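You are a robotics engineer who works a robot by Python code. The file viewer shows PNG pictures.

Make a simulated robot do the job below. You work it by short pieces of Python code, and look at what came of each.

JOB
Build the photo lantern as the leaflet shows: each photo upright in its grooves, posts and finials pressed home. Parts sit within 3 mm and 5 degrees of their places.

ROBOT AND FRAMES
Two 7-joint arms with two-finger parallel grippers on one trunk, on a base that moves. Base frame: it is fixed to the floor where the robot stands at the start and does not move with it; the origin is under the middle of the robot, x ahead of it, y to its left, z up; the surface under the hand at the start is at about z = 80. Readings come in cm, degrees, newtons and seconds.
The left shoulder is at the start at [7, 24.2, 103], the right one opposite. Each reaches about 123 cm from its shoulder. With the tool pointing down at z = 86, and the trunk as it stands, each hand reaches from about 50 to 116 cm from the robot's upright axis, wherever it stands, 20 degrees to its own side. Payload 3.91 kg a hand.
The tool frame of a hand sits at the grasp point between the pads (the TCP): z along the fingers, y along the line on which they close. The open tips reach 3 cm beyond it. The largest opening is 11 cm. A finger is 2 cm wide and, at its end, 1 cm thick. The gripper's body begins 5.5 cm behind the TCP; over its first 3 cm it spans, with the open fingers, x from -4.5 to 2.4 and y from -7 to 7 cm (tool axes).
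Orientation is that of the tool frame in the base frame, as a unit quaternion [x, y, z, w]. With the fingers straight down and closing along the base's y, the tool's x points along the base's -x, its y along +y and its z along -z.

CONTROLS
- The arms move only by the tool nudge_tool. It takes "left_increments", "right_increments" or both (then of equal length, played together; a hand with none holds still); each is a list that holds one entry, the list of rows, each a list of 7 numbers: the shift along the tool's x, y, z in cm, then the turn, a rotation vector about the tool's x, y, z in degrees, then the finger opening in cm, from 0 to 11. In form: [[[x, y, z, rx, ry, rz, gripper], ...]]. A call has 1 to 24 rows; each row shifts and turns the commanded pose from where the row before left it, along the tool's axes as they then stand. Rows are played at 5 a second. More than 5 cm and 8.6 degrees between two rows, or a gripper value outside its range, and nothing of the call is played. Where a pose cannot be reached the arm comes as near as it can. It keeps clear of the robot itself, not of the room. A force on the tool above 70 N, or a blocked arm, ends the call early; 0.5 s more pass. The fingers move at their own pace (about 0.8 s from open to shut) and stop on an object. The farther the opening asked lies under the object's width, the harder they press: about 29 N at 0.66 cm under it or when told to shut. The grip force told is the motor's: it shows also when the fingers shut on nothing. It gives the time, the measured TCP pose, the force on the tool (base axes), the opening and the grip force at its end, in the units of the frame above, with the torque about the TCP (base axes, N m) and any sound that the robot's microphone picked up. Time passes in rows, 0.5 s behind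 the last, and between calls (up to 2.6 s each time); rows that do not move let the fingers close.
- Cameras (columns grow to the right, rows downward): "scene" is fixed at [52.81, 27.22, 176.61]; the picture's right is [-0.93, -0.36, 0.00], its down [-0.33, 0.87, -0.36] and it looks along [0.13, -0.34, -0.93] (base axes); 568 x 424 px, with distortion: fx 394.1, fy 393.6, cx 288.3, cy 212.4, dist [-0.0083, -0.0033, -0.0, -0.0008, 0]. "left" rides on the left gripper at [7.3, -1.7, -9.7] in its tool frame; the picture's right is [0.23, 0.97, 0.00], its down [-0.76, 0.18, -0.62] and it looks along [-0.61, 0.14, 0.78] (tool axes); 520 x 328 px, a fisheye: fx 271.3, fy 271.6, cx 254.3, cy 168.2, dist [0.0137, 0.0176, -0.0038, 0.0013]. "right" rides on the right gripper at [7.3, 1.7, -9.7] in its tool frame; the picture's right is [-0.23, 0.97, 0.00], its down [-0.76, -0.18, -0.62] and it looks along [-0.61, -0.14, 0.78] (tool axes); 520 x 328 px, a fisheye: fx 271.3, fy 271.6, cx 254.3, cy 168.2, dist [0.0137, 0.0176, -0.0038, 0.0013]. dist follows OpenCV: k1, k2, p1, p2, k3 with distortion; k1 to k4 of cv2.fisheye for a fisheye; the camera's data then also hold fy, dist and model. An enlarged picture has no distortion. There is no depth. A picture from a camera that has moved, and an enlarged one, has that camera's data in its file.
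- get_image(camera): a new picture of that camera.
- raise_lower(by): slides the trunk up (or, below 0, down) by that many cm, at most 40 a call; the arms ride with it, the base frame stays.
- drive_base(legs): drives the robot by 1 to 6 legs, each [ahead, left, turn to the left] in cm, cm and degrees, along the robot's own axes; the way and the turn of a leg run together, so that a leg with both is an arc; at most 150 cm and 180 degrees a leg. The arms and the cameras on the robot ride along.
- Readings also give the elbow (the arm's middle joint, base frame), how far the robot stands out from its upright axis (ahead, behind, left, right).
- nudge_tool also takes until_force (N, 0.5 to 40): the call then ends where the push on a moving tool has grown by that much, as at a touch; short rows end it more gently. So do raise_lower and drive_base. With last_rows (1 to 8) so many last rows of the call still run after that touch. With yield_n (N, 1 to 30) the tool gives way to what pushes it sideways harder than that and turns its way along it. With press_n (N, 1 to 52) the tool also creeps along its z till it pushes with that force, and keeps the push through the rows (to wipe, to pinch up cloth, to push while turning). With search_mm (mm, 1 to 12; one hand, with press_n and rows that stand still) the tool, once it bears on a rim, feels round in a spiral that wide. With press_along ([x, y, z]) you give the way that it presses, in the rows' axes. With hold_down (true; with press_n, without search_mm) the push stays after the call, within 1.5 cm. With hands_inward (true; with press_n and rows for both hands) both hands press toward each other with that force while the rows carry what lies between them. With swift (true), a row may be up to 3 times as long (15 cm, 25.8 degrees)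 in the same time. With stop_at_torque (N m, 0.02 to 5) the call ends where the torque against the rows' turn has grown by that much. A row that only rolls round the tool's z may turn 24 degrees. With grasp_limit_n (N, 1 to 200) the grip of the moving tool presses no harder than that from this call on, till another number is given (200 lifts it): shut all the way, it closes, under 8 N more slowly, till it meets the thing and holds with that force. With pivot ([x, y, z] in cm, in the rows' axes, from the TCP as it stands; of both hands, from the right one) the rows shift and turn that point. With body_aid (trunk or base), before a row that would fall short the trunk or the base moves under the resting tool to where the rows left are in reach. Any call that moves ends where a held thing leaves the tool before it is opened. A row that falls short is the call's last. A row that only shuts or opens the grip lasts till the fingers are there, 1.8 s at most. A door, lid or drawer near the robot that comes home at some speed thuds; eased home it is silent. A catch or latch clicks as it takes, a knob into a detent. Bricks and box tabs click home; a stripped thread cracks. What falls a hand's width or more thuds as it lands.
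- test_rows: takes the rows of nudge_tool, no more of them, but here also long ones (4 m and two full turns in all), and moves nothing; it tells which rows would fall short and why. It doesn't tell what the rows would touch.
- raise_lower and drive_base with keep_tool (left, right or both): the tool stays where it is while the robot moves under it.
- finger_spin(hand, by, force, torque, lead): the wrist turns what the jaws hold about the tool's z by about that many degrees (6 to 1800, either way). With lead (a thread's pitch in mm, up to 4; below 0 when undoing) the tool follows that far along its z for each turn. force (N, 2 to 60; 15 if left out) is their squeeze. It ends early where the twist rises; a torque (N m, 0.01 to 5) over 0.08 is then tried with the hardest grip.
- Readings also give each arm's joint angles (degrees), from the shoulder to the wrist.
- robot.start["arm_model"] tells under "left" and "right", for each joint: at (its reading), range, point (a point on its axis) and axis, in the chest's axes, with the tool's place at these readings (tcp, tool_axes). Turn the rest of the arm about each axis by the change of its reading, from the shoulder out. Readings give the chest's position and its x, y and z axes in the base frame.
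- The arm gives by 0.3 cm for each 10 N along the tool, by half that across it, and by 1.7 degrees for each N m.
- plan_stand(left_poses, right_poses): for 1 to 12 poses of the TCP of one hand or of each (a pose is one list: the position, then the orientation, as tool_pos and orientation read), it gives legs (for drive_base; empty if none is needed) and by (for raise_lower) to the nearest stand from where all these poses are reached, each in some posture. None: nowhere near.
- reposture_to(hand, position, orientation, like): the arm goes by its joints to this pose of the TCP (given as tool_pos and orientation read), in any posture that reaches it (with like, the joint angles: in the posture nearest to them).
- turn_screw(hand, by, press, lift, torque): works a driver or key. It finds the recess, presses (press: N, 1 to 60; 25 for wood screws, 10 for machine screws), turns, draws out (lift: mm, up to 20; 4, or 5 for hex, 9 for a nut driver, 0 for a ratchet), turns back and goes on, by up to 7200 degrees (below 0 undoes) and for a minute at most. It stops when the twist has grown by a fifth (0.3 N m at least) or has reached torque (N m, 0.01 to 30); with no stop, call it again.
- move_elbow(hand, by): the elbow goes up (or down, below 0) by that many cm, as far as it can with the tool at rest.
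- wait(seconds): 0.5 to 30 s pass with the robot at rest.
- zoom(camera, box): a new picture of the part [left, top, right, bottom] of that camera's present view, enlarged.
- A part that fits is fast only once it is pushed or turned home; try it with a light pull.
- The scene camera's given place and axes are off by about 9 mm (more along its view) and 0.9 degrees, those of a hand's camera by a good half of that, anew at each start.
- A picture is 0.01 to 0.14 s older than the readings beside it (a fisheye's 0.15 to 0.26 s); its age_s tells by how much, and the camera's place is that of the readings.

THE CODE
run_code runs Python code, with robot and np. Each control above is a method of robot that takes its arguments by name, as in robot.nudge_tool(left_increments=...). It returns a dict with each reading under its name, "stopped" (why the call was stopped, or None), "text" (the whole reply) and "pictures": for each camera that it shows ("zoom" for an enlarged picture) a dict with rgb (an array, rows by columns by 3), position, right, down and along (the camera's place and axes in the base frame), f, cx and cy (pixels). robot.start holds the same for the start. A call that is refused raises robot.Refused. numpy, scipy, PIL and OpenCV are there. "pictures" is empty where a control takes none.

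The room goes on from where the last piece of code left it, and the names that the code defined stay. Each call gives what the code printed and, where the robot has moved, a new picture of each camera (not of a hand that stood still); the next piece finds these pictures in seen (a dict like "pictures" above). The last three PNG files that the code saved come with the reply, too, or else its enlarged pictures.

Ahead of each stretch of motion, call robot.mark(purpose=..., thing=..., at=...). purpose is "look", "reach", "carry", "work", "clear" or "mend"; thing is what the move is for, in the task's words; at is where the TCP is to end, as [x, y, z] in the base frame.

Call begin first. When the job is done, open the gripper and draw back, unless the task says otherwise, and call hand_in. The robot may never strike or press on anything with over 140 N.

Request:
begin()

```text
The code runs in /workdir/runs/start0.
clock: 0.0
left_tool_pos: [77.0, 25.17, 115.24]
left_orientation: [0.0, 1.0, 0.0, -0.001]
left_wrist_force: [-1.3, 0.0, -0.5]
left_ft_torque: [-0.01, 0.01, 0.0]
left_grip_width: 11.0
left_finger_force: 0.0
left_joint angles: [102.2, 44.4, -71.7, 95.1, 101.7, -115.4, 54.7]
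left_elbow: [46.99, 59.75, 112.71]
right_tool_pos: [84.26, -28.09, 111.64]
right_orientation: [0.001, 1.0, -0.001, 0.001]
right_wrist_force: [0.5, 0.4, 0.9]
right_ft_torque: [-0.03, 0.03, -0.03]
right_grip_width: 11.01
right_finger_force: 0.0
right_joint angles: [97.1, 42.0, -69.1, 86.2, -86.5, 115.4, -134.1]
right_elbow: [49.07, -58.0, 109.43]
trunk travel left (down, up): [-47.5, 46.5]
robot x, y, heading: [0.15, -0.1, -0.2]
stands out: [90.9, 27.0, 69.0, 67.4]
chest position: [1.14, 0.08, 102.85]
chest axes: [[0.9999, 0.0, -0.0105], [0.0, 1.0, 0.0], [0.0105, 0.0, 0.9999]]
at 0 s; pictures: scene, right, left
```

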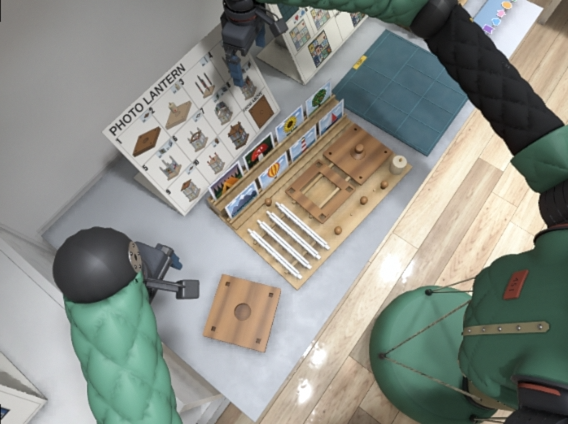

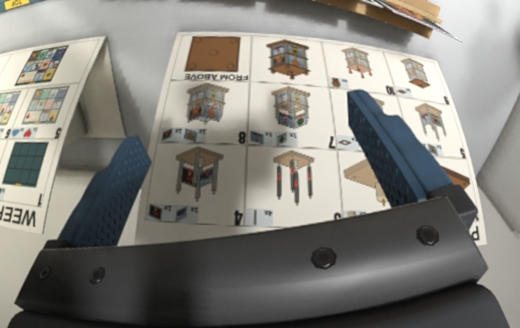

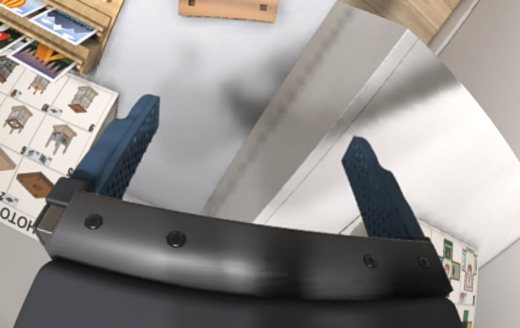

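```python
from PIL import Image
import cv2, json, os
print(robot.start.keys())
print(robot.start['arm_model'])
def save(p,name):
    Image.fromarray(np.asarray(p['rgb']).astype(np.uint8)).save(name)
Z={}
def zoom(cam,box,name):
    r=robot.zoom(camera=cam,box=box)
    p=r['pictures']['zoom']; Z[name]=p
    save(p,name+'.png')
    print(name,p['rgb'].shape,{k:(np.round(v,4).tolist() if not isinstance(v,str) else v) for k,v in p.items() if k!='rgb'})
    return p
zoom('scene',[95,40,295,220],'z_leaf')
zoom('scene',[195,70,425,300],'z_tray')
zoom('right',[130,20,500,250],'z_leaf_r')
```

```text
dict_keys(['stopped', 'text', 'clock', 'left_tool_pos', 'left_orientation', 'left_wrist_force', 'left_ft_torque', 'left_grip_width', 'left_finger_force', 'left_joint angles', 'left_elbow', 'right_tool_pos', 'right_orientation', 'right_wrist_force', 'right_ft_torque', 'right_grip_width', 'right_finger_force', 'right_joint angles', 'right_elbow', 'trunk travel left (down, up)', 'robot x, y, heading', 'stands out', 'chest position', 'chest axes', 'pictures', 'arm_model'])
{'left': {'at': [102.23, 44.45, -71.67, 95.12, 101.69, -115.36, 54.68], 'range': [[-66.0, 170.0], [-23.0, 147.0], [-147.0, 147.0], [2.0, 144.0], [-164.0, 164.0], [-115.0, 115.0], [-172.0, 172.0]], 'point': [[5.91, 15.59, 0.14], [5.91, 24.25, 0.14], [17.21, 35.61, 2.71], [45.7, 59.61, 10.4], [56.67, 50.19, 18.14], [74.12, 25.16, 33.02], [74.23, 25.16, 27.52]], 'axis': [[0.0, -1.0, 0.0], [-0.2222, 0.0, 0.975], [-0.696, -0.7003, -0.1586], [0.4256, -0.2245, -0.8766], [-0.5139, 0.7374, -0.4383], [-0.8156, -0.5783, -0.0167], [-0.0201, -0.0005, 0.9998]], 'slides': [False, False, False, False, False, False, False], 'tcp': [74.5, 25.17, 14.02], 'tool_axes': [[-0.9998, -0.0002, -0.0201], [-0.0002, 1.0, 0.0005], [0.0201, 0.0005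, -0.9998]]}, 'right': {'at': [97.07, 41.99, -69.14, 86.17, -86.5, 115.43, -134.11], 'range': [[-66.0, 170.0], [-23.0, 147.0], [-147.0, 147.0], [2.0, 144.0], [-164.0, 164.0], [-115.0, 115.0], [-172.0, 172.0]], 'point': [[5.91, -15.59, 0.14], [5.91, -24.25, 0.14], [17.86, -35.1, 1.75], [47.87, -57.85, 7.12], [60.36, -50.15, 14.45], [81.4, -28.14, 29.45], [81.52, -28.14, 23.95]], 'axis': [[0.0, -1.0, 0.0], [0.1335, 0.0, -0.991], [0.7366, -0.6691, 0.0992], [-0.3609, -0.2647, 0.8943], [0.6199, 0.6483, 0.4421], [-0.7175, 0.6964, -0.0151], [0.0207, -0.0004, -0.9998]], 'slides': [False, False, False, False, False, False, False], 'tcp': [81.8, -28.15, 10.46], 'tool_axes': [[-0.9998, 0.0005, -0.0207], [0.0005, 1.0, -0.0004], [0.0207, -0.0004, -0.9998]]}}
z_leaf (421, 568, 3) {'position': [52.81, 27.22, 176.61], 'right': [-0.9339, -0.3576, 0.0], 'down': [-0.3334, 0.8706, -0.3618], 'along': [0.1294, -0.3379, -0.9323], 'f': 918.3, 'cx': 501.8, 'cy': 403.5, 'age_s': 0.129}
z_tray (421, 568, 3) {'position': [52.81, 27.22, 176.61], 'right': [-0.9339, -0.3576, 0.0], 'down': [-0.3334, 0.8706, -0.3618], 'along': [0.1294, -0.3379, -0.9323], 'f': 719.2, 'cx': 243.9, 'cy': 260.8, 'age_s': 0.129}
z_leaf_r (520, 520, 3) {'position': [76.81, -26.53, 121.37], 'right': [0.2279, 0.9737, -0.0007], 'down': [0.7626, -0.178, 0.622], 'along': [0.6054, -0.1422, -0.783], 'f': 265.5, 'cx': 145.0, 'cy': 316.3, 'age_s': 0.252}
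at 0 s; pictures: z_leaf.png, z_tray.png, z_leaf_r.png
```

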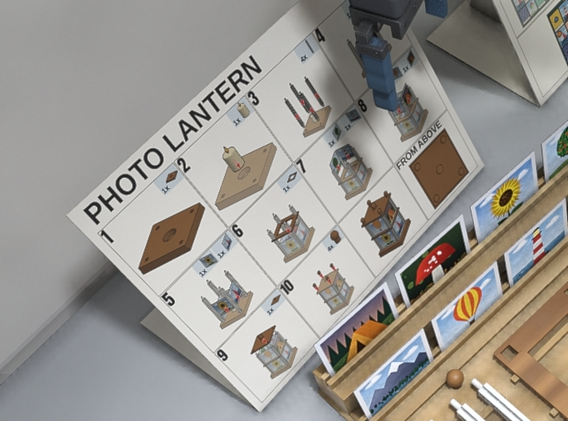

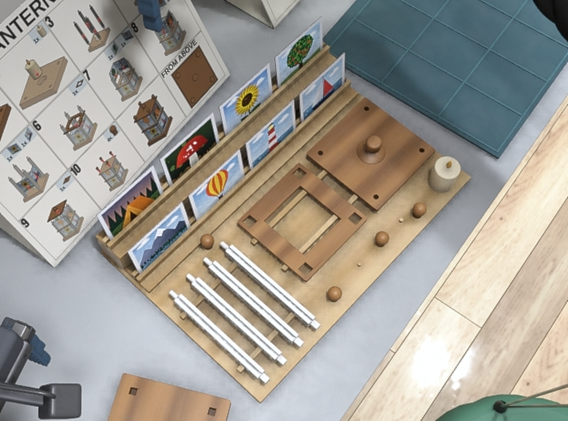

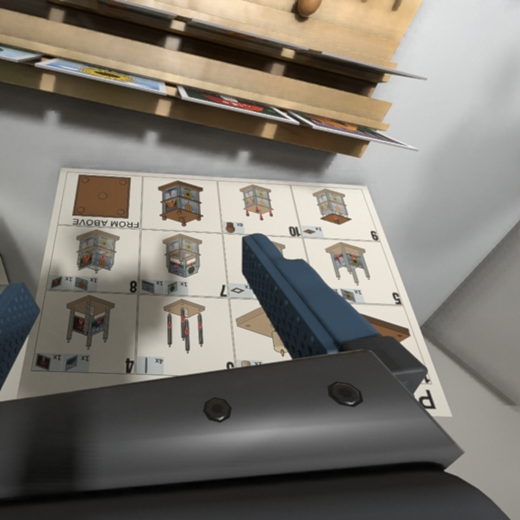

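```python
def zoomrot(cam,box,name,k=2,scale=2):
    r=robot.zoom(camera=cam,box=box)
    p=r['pictures']['zoom']; Z[name]=p
    im=np.rot90(np.asarray(p['rgb']),k)
    im=cv2.resize(np.ascontiguousarray(im),None,fx=scale,fy=scale,interpolation=cv2.INTER_CUBIC)
    Image.fromarray(im).save(name+'.png')
    return p
zoomrot('right',[145,140,250,235],'l4')
zoomrot('right',[155,75,255,155],'l8')
zoomrot('right',[240,75,335,155],'l7')
```

```text
at 0 s; pictures: l4.png, l8.png, l7.png
```

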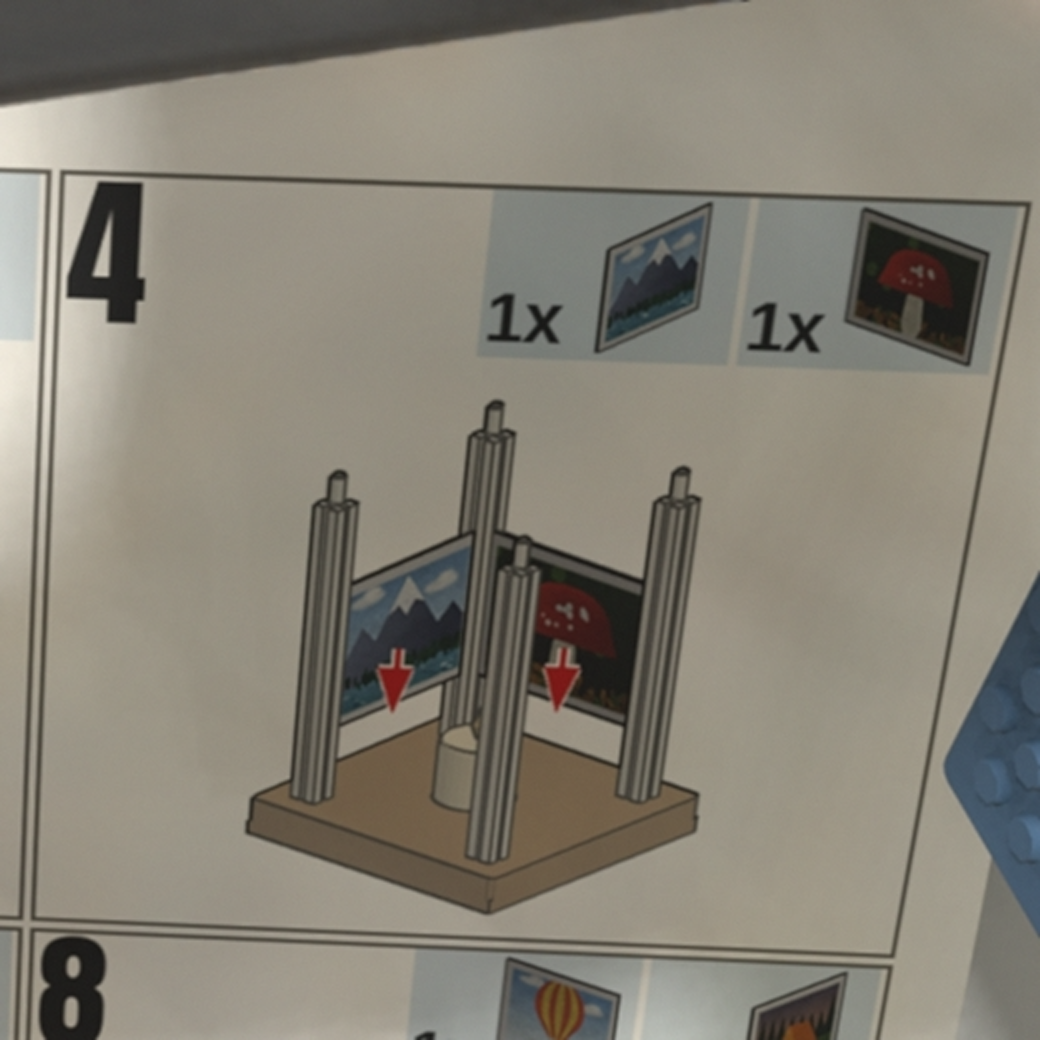

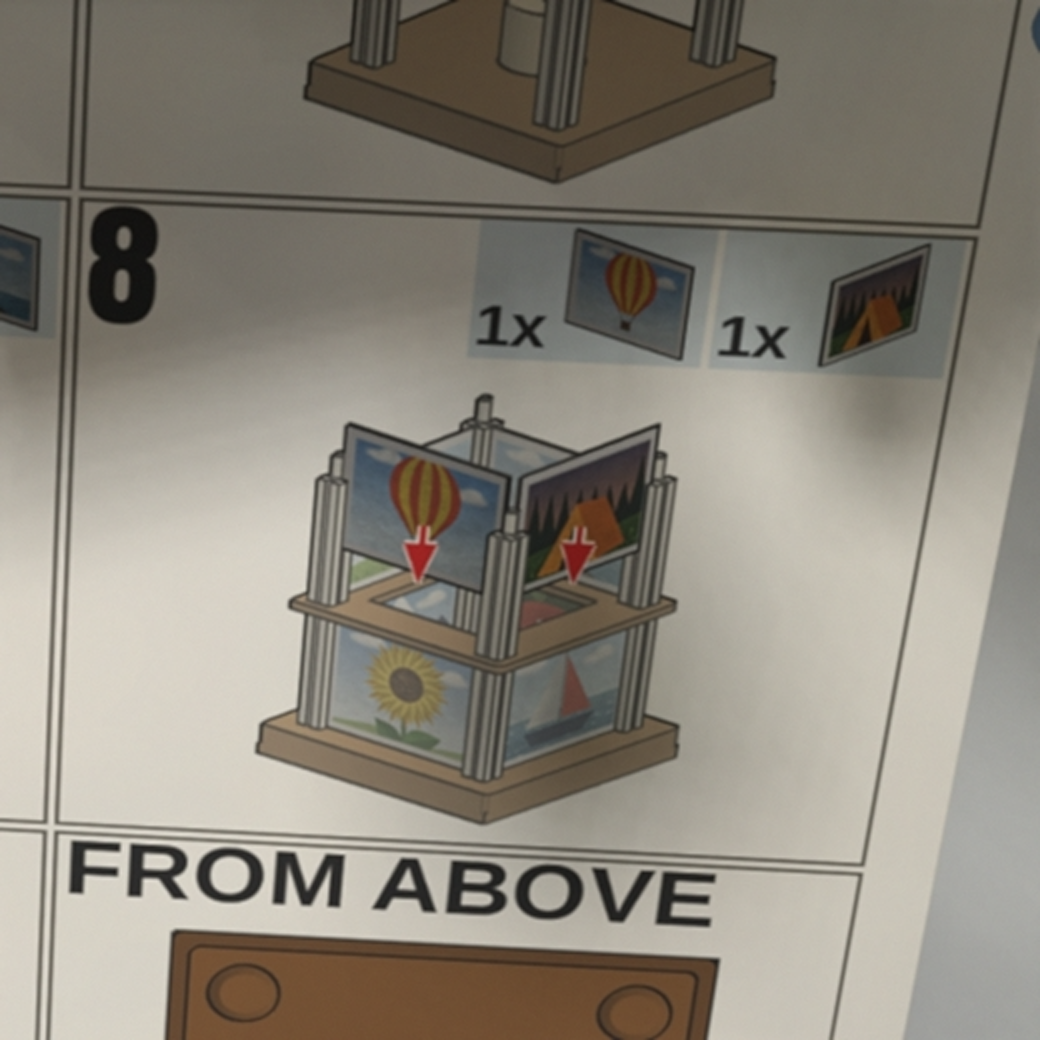

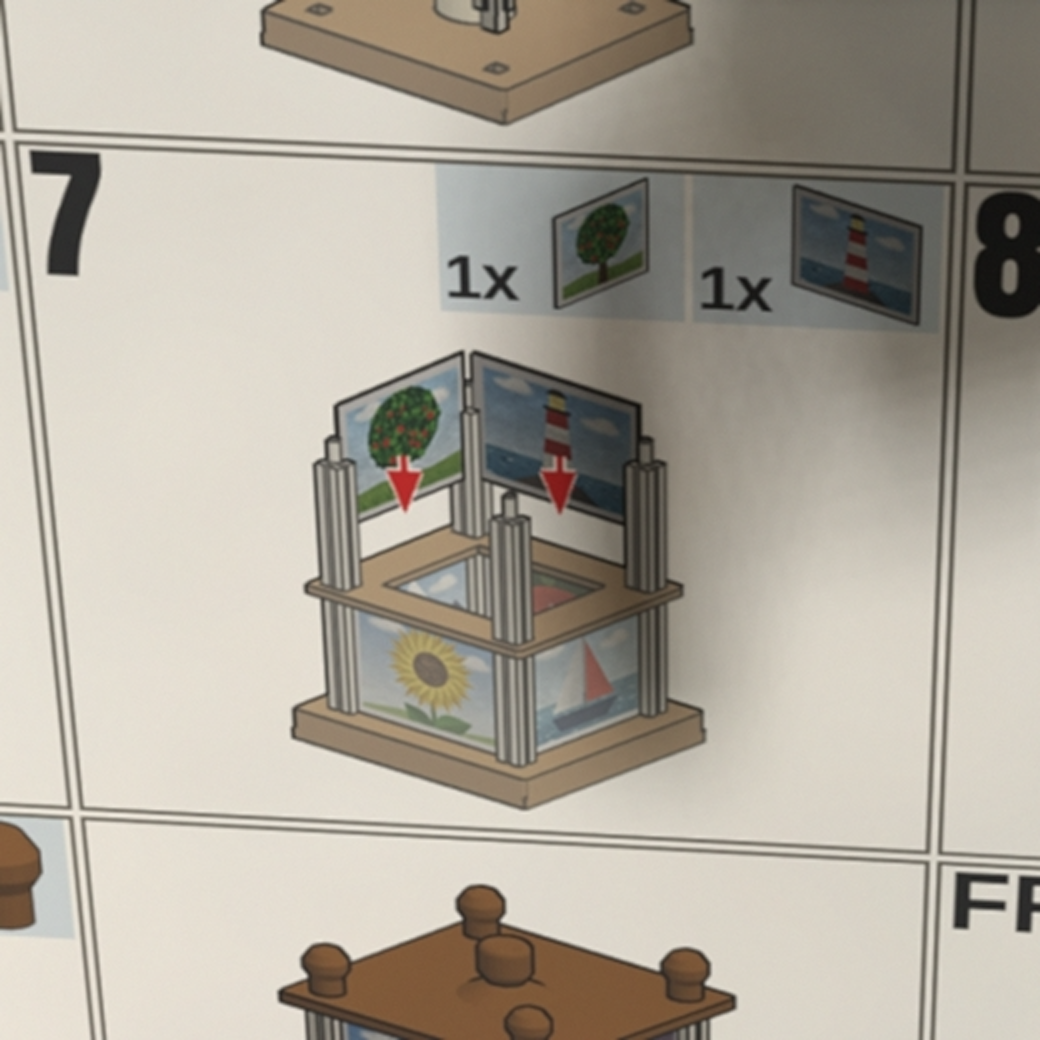

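```python
zoomrot('right',[385,85,470,160],'l5')
zoomrot('right',[240,140,335,225],'l3')
zoomrot('right',[245,25,335,95],'lfin')
```

```text
at 0 s; pictures: l5.png, l3.png, lfin.png
```

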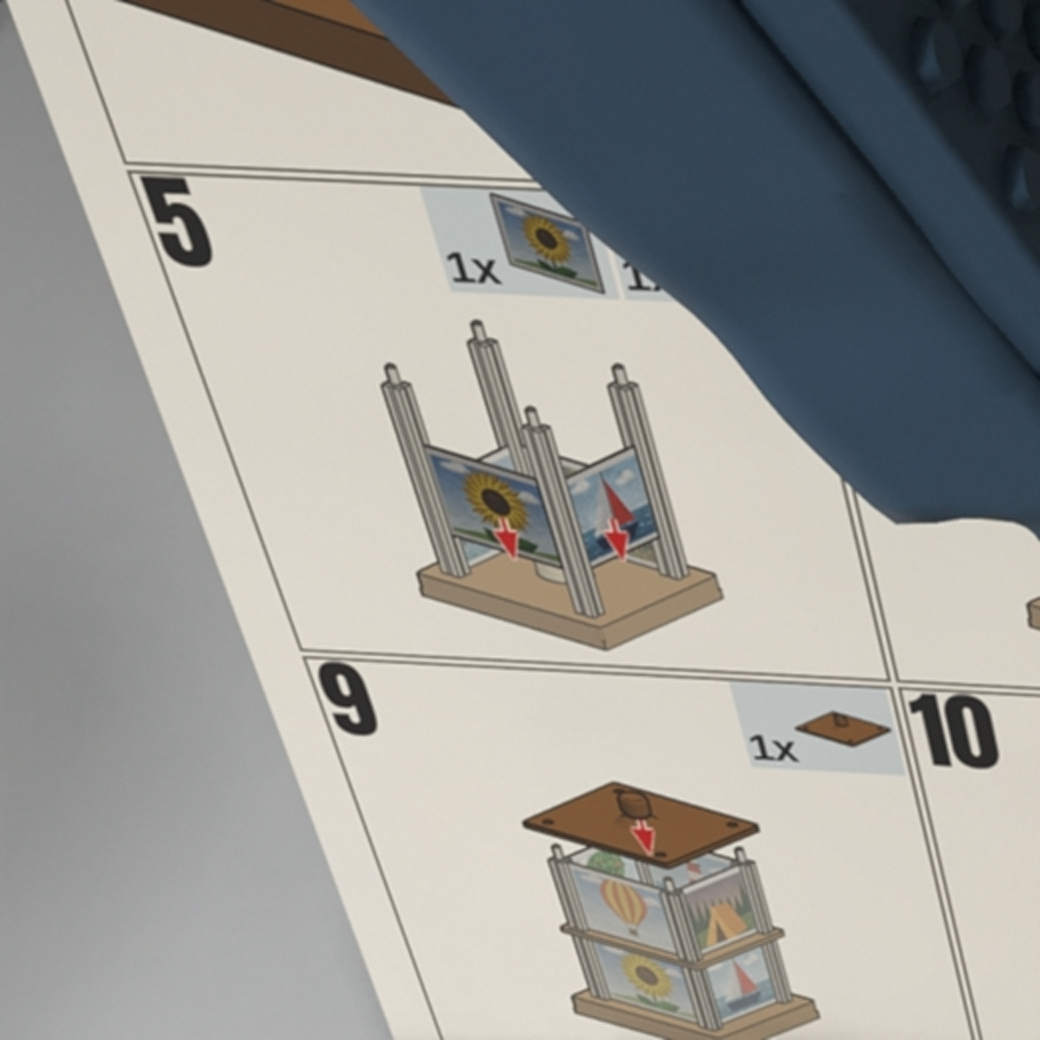

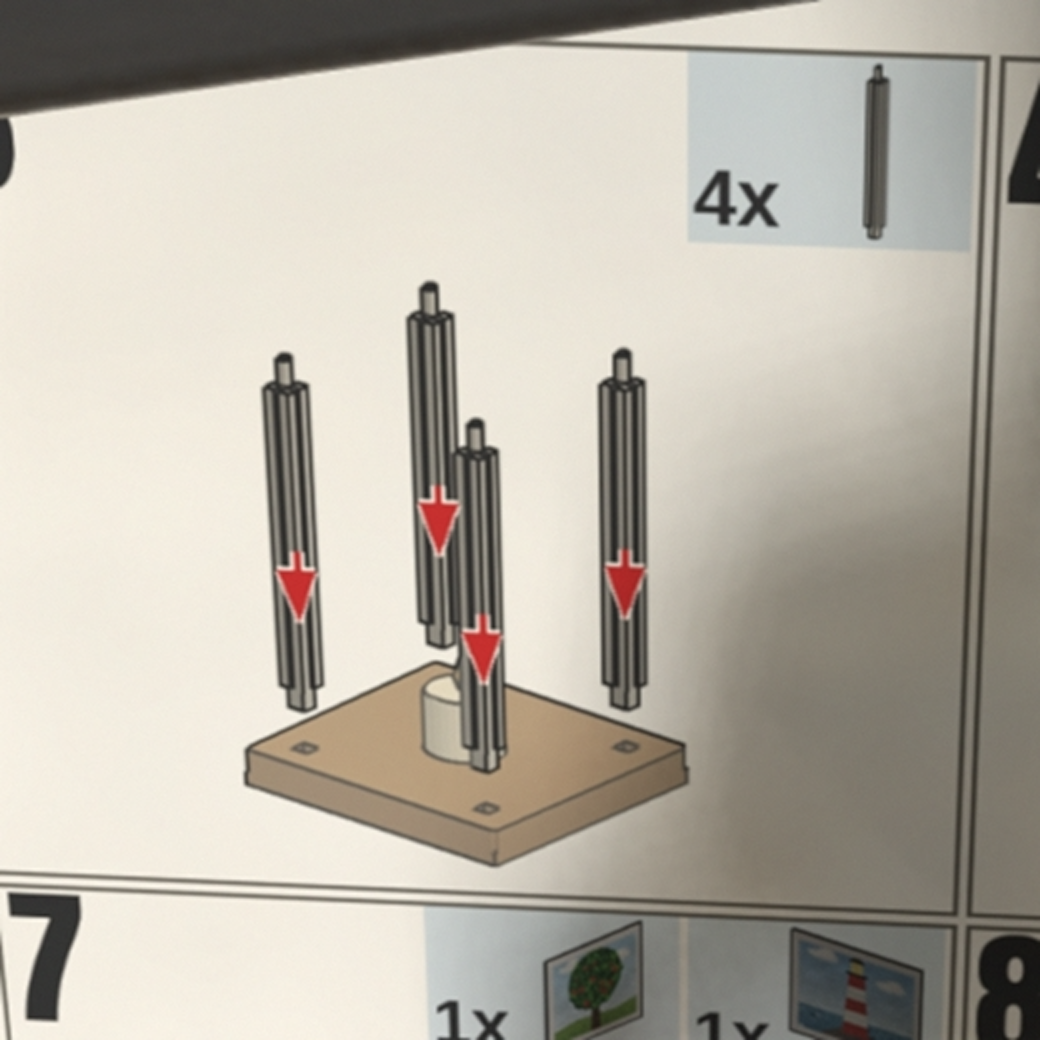

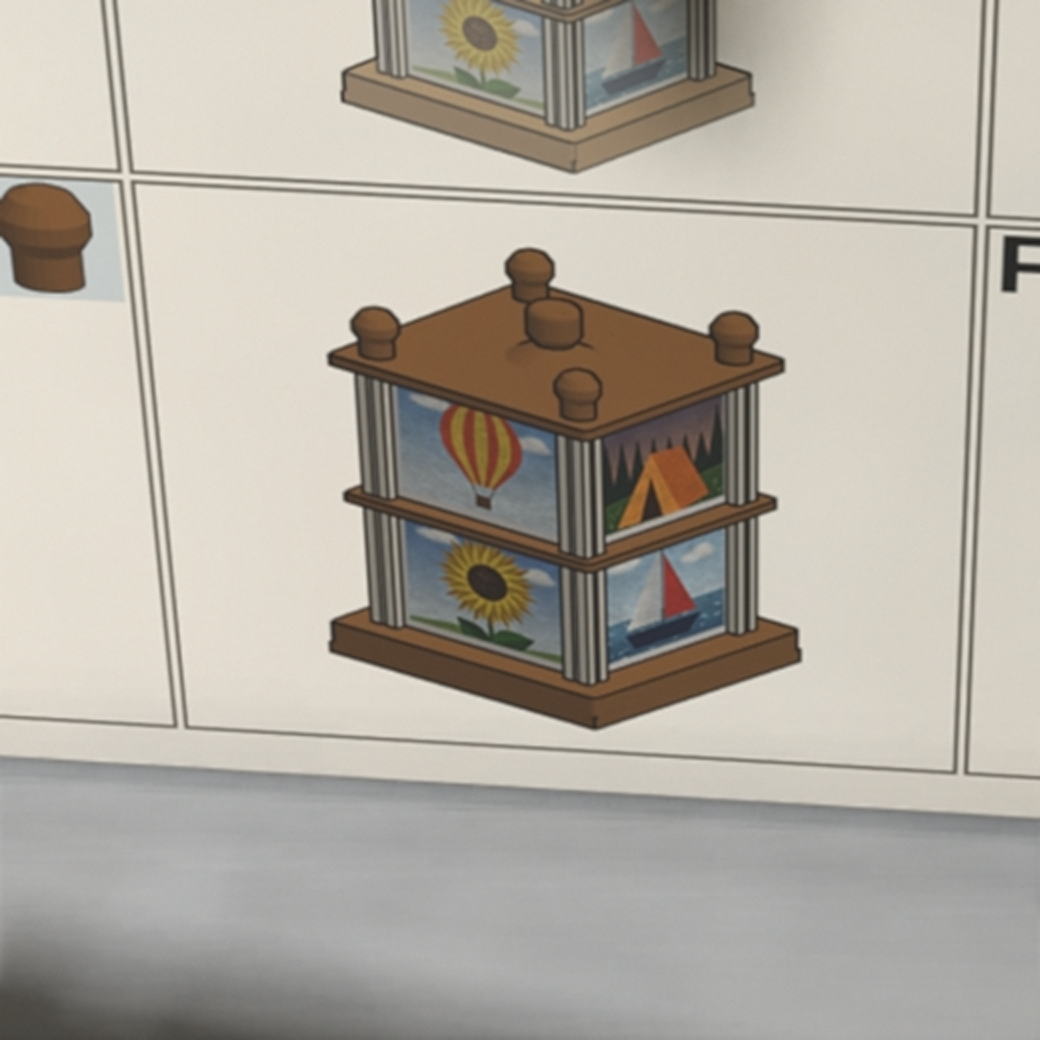

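```python
zoomrot('right',[320,30,400,100],'l10')
zoomrot('right',[380,40,450,110],'l9')
zoomrot('right',[170,25,260,95],'labove')
```

```text
at 0 s; pictures: l10.png, l9.png, labove.png
```

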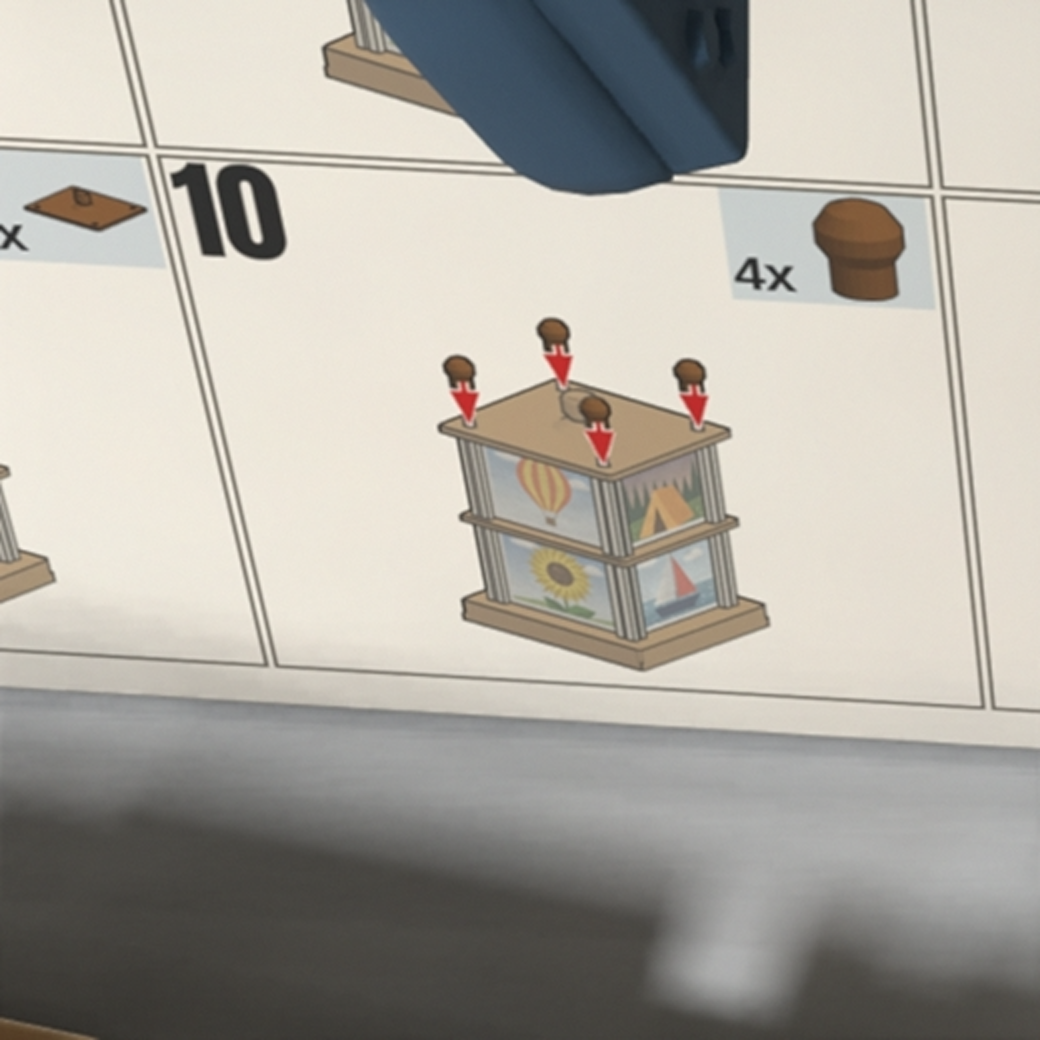

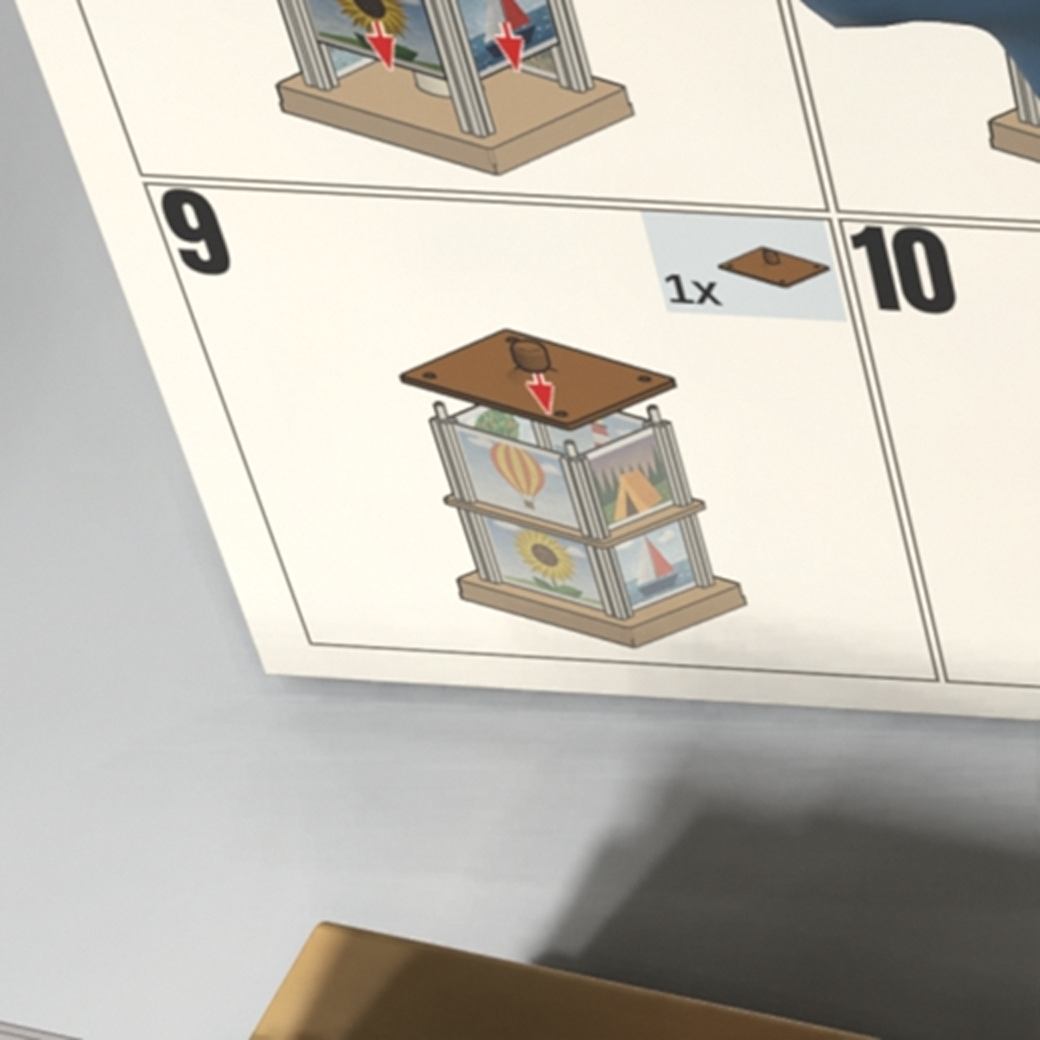

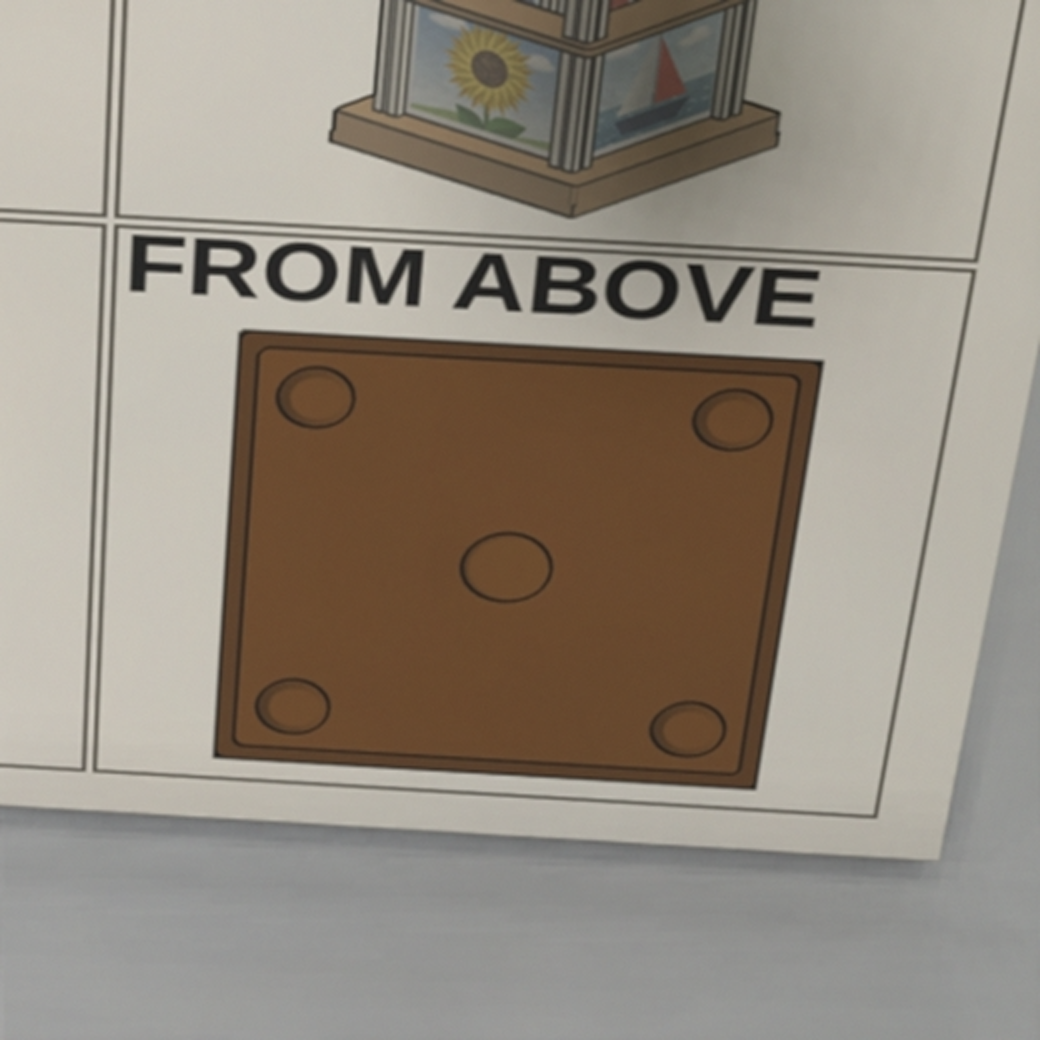

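```python
zoomrot('scene',[110,85,205,165],'l12',k=0)
zoomrot('scene',[150,105,245,190],'l56',k=0)
zoomrot('scene',[195,265,295,360],'zbase',k=0)
```

```text
at 0 s; pictures: l12.png, l56.png, zbase.png
```

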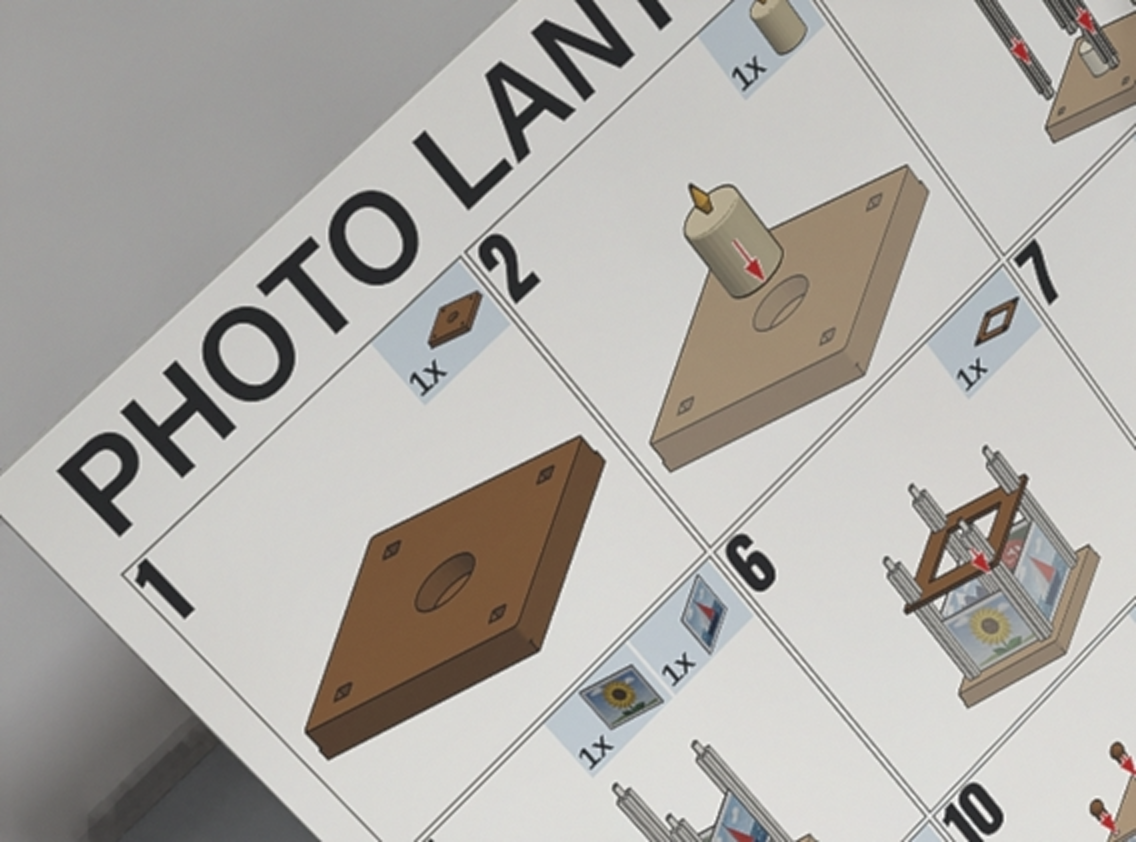

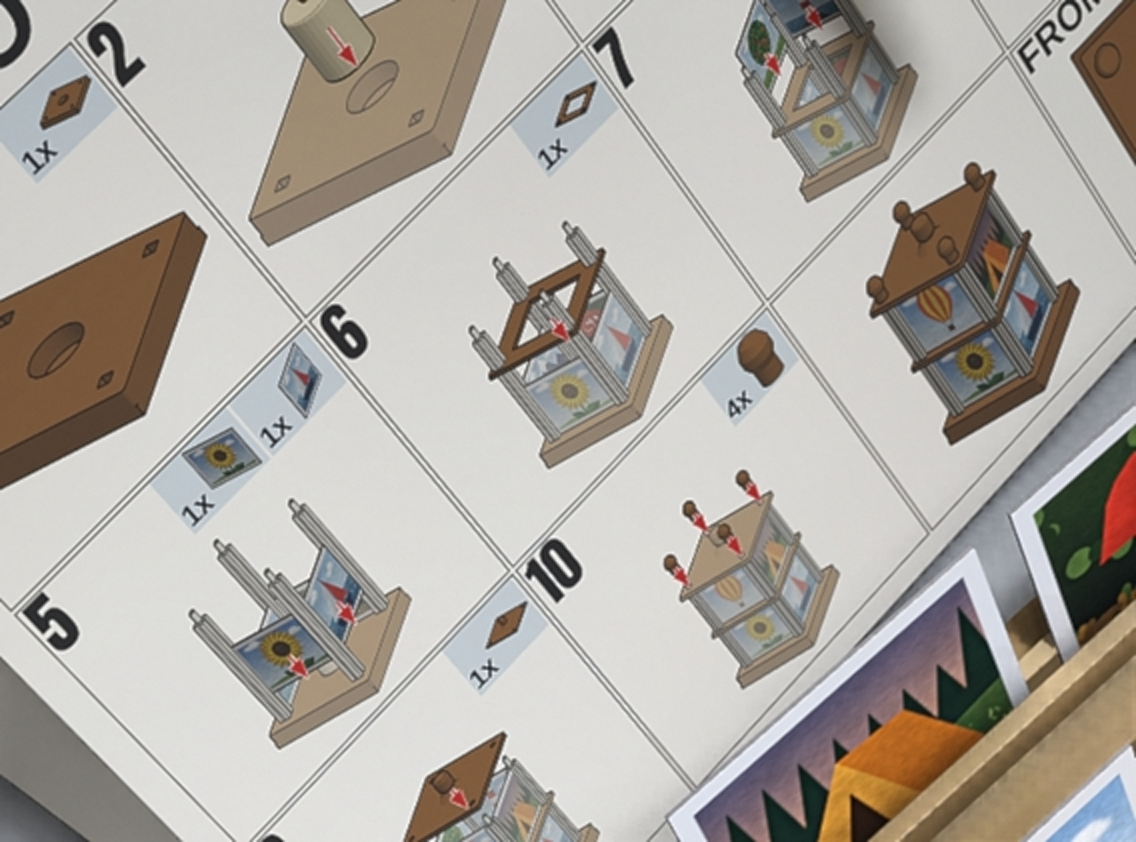

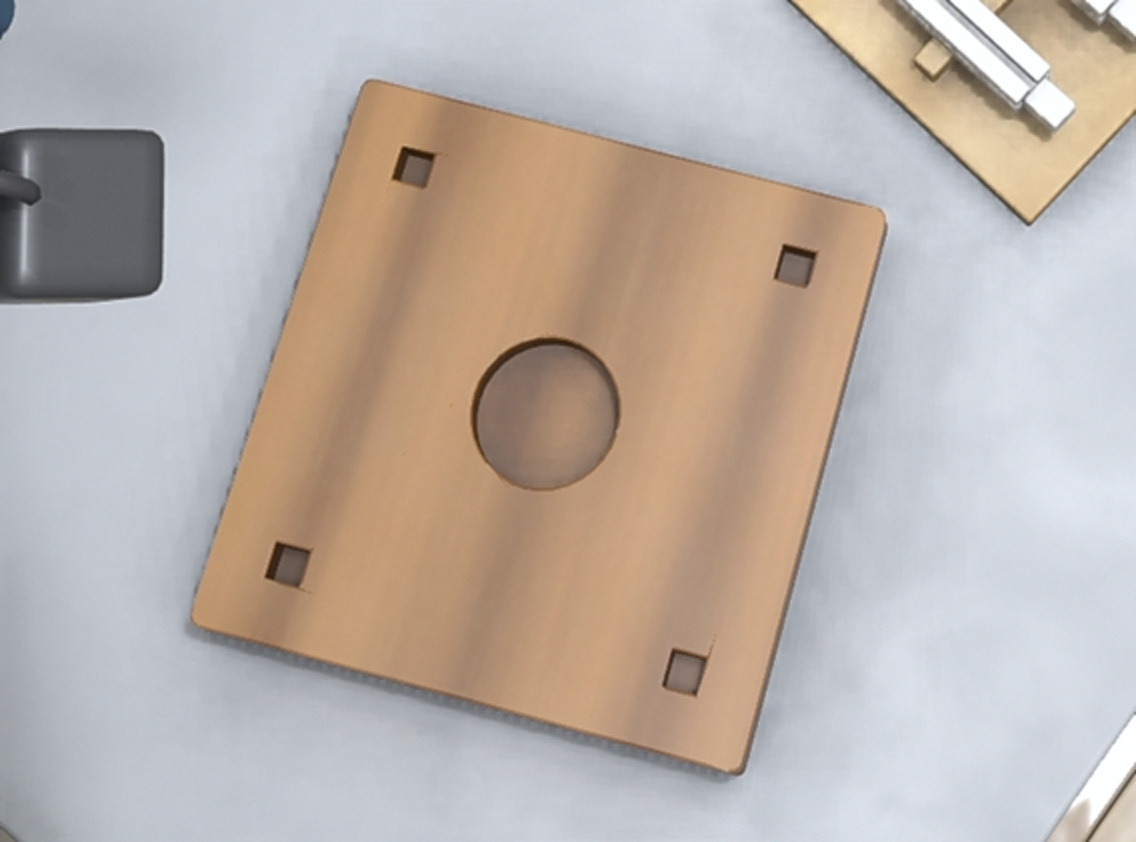

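```python
zoomrot('scene',[240,195,335,285],'zposts',k=0)
zoomrot('scene',[275,145,370,230],'zframe',k=0)
zoomrot('scene',[315,115,415,205],'zlid',k=0)
```

```text
at 0 s; pictures: zposts.png, zframe.png, zlid.png
```

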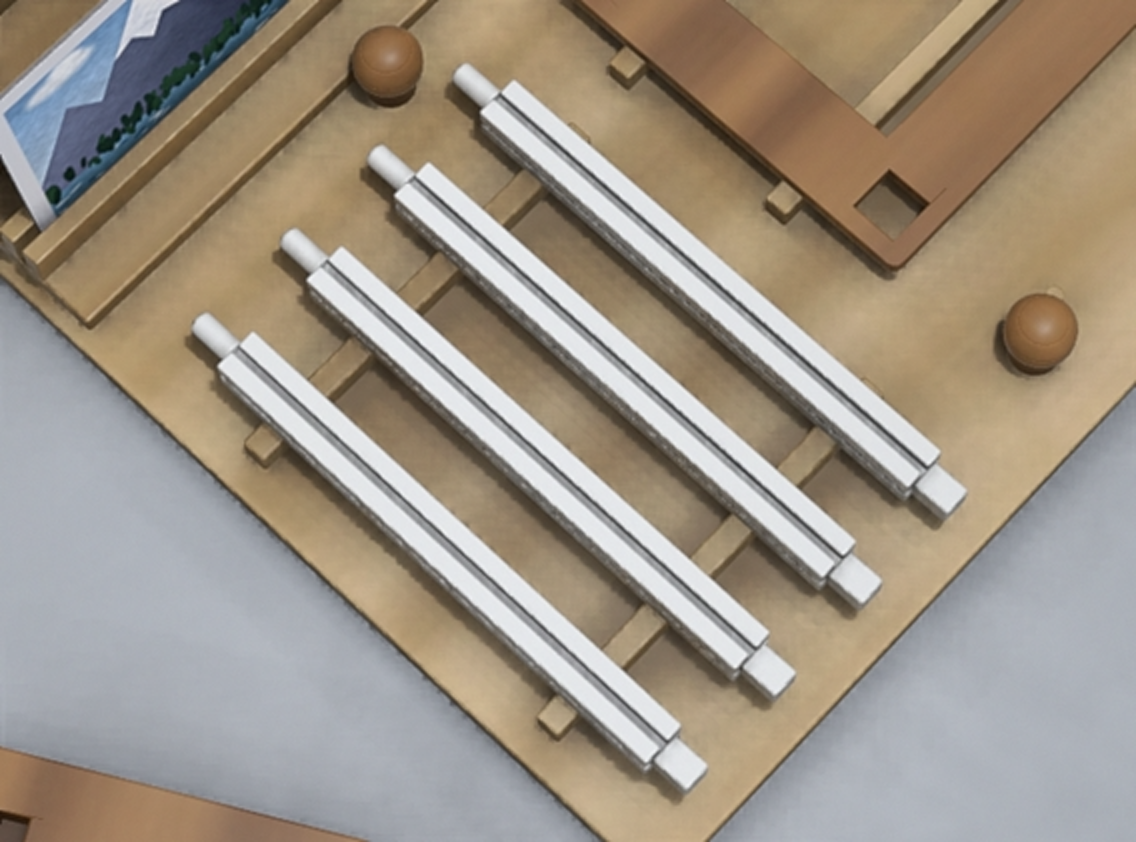

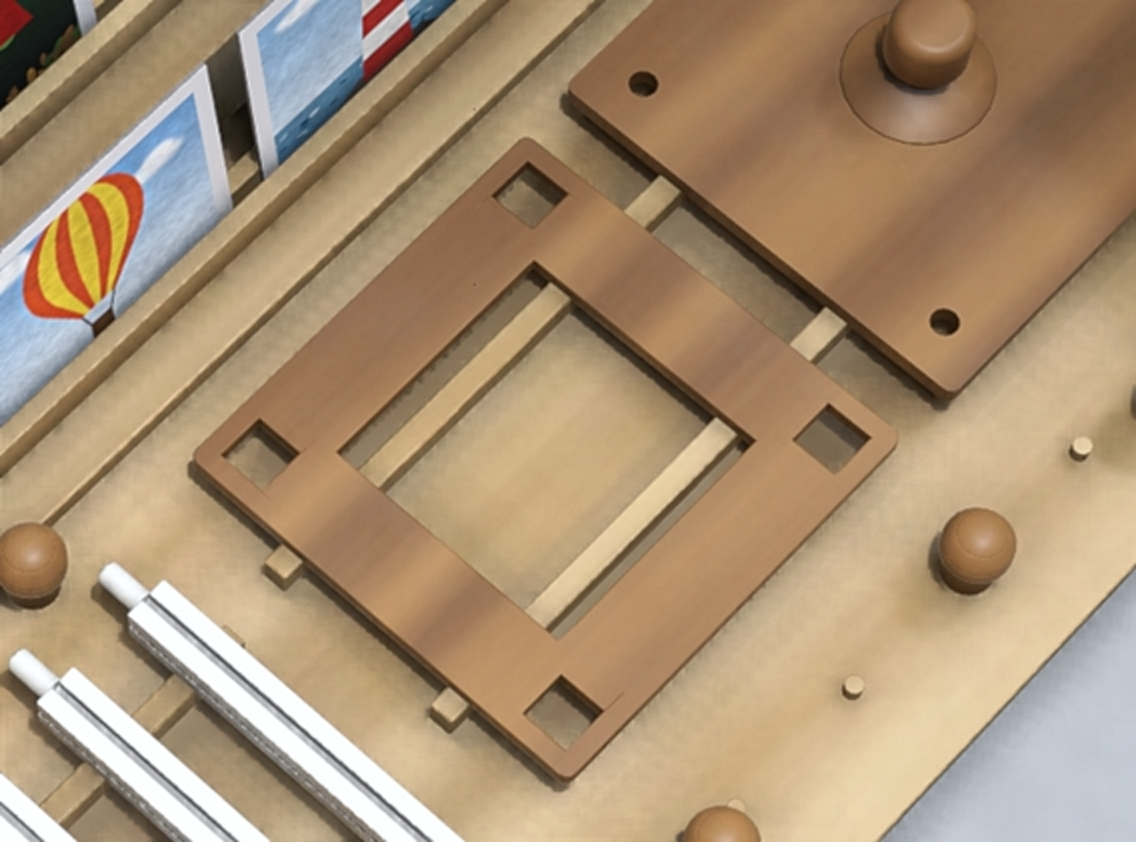

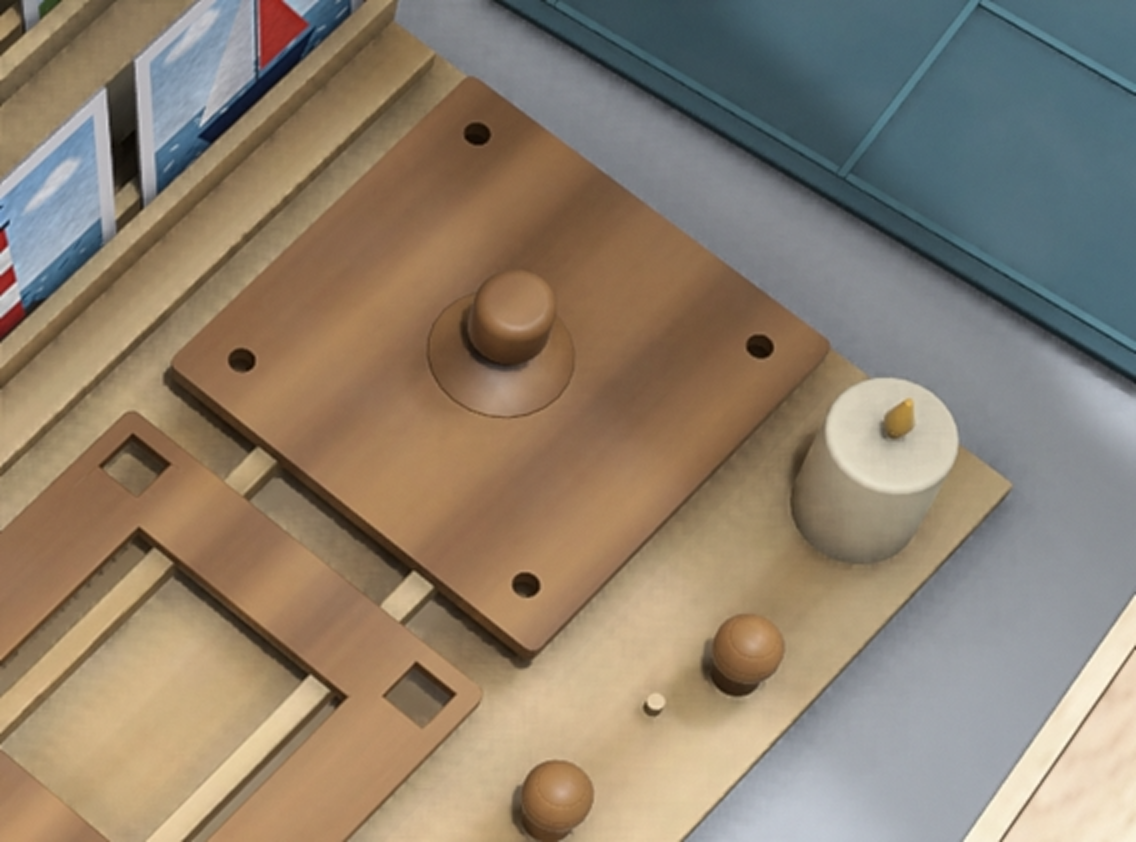

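```python
zoomrot('scene',[195,140,290,230],'zph1',k=0)
zoomrot('scene',[265,75,360,165],'zph2',k=0)
zoomrot('scene',[320,150,415,240],'zfin',k=0)
```

```text
at 0 s; pictures: zph1.png, zph2.png, zfin.png
```

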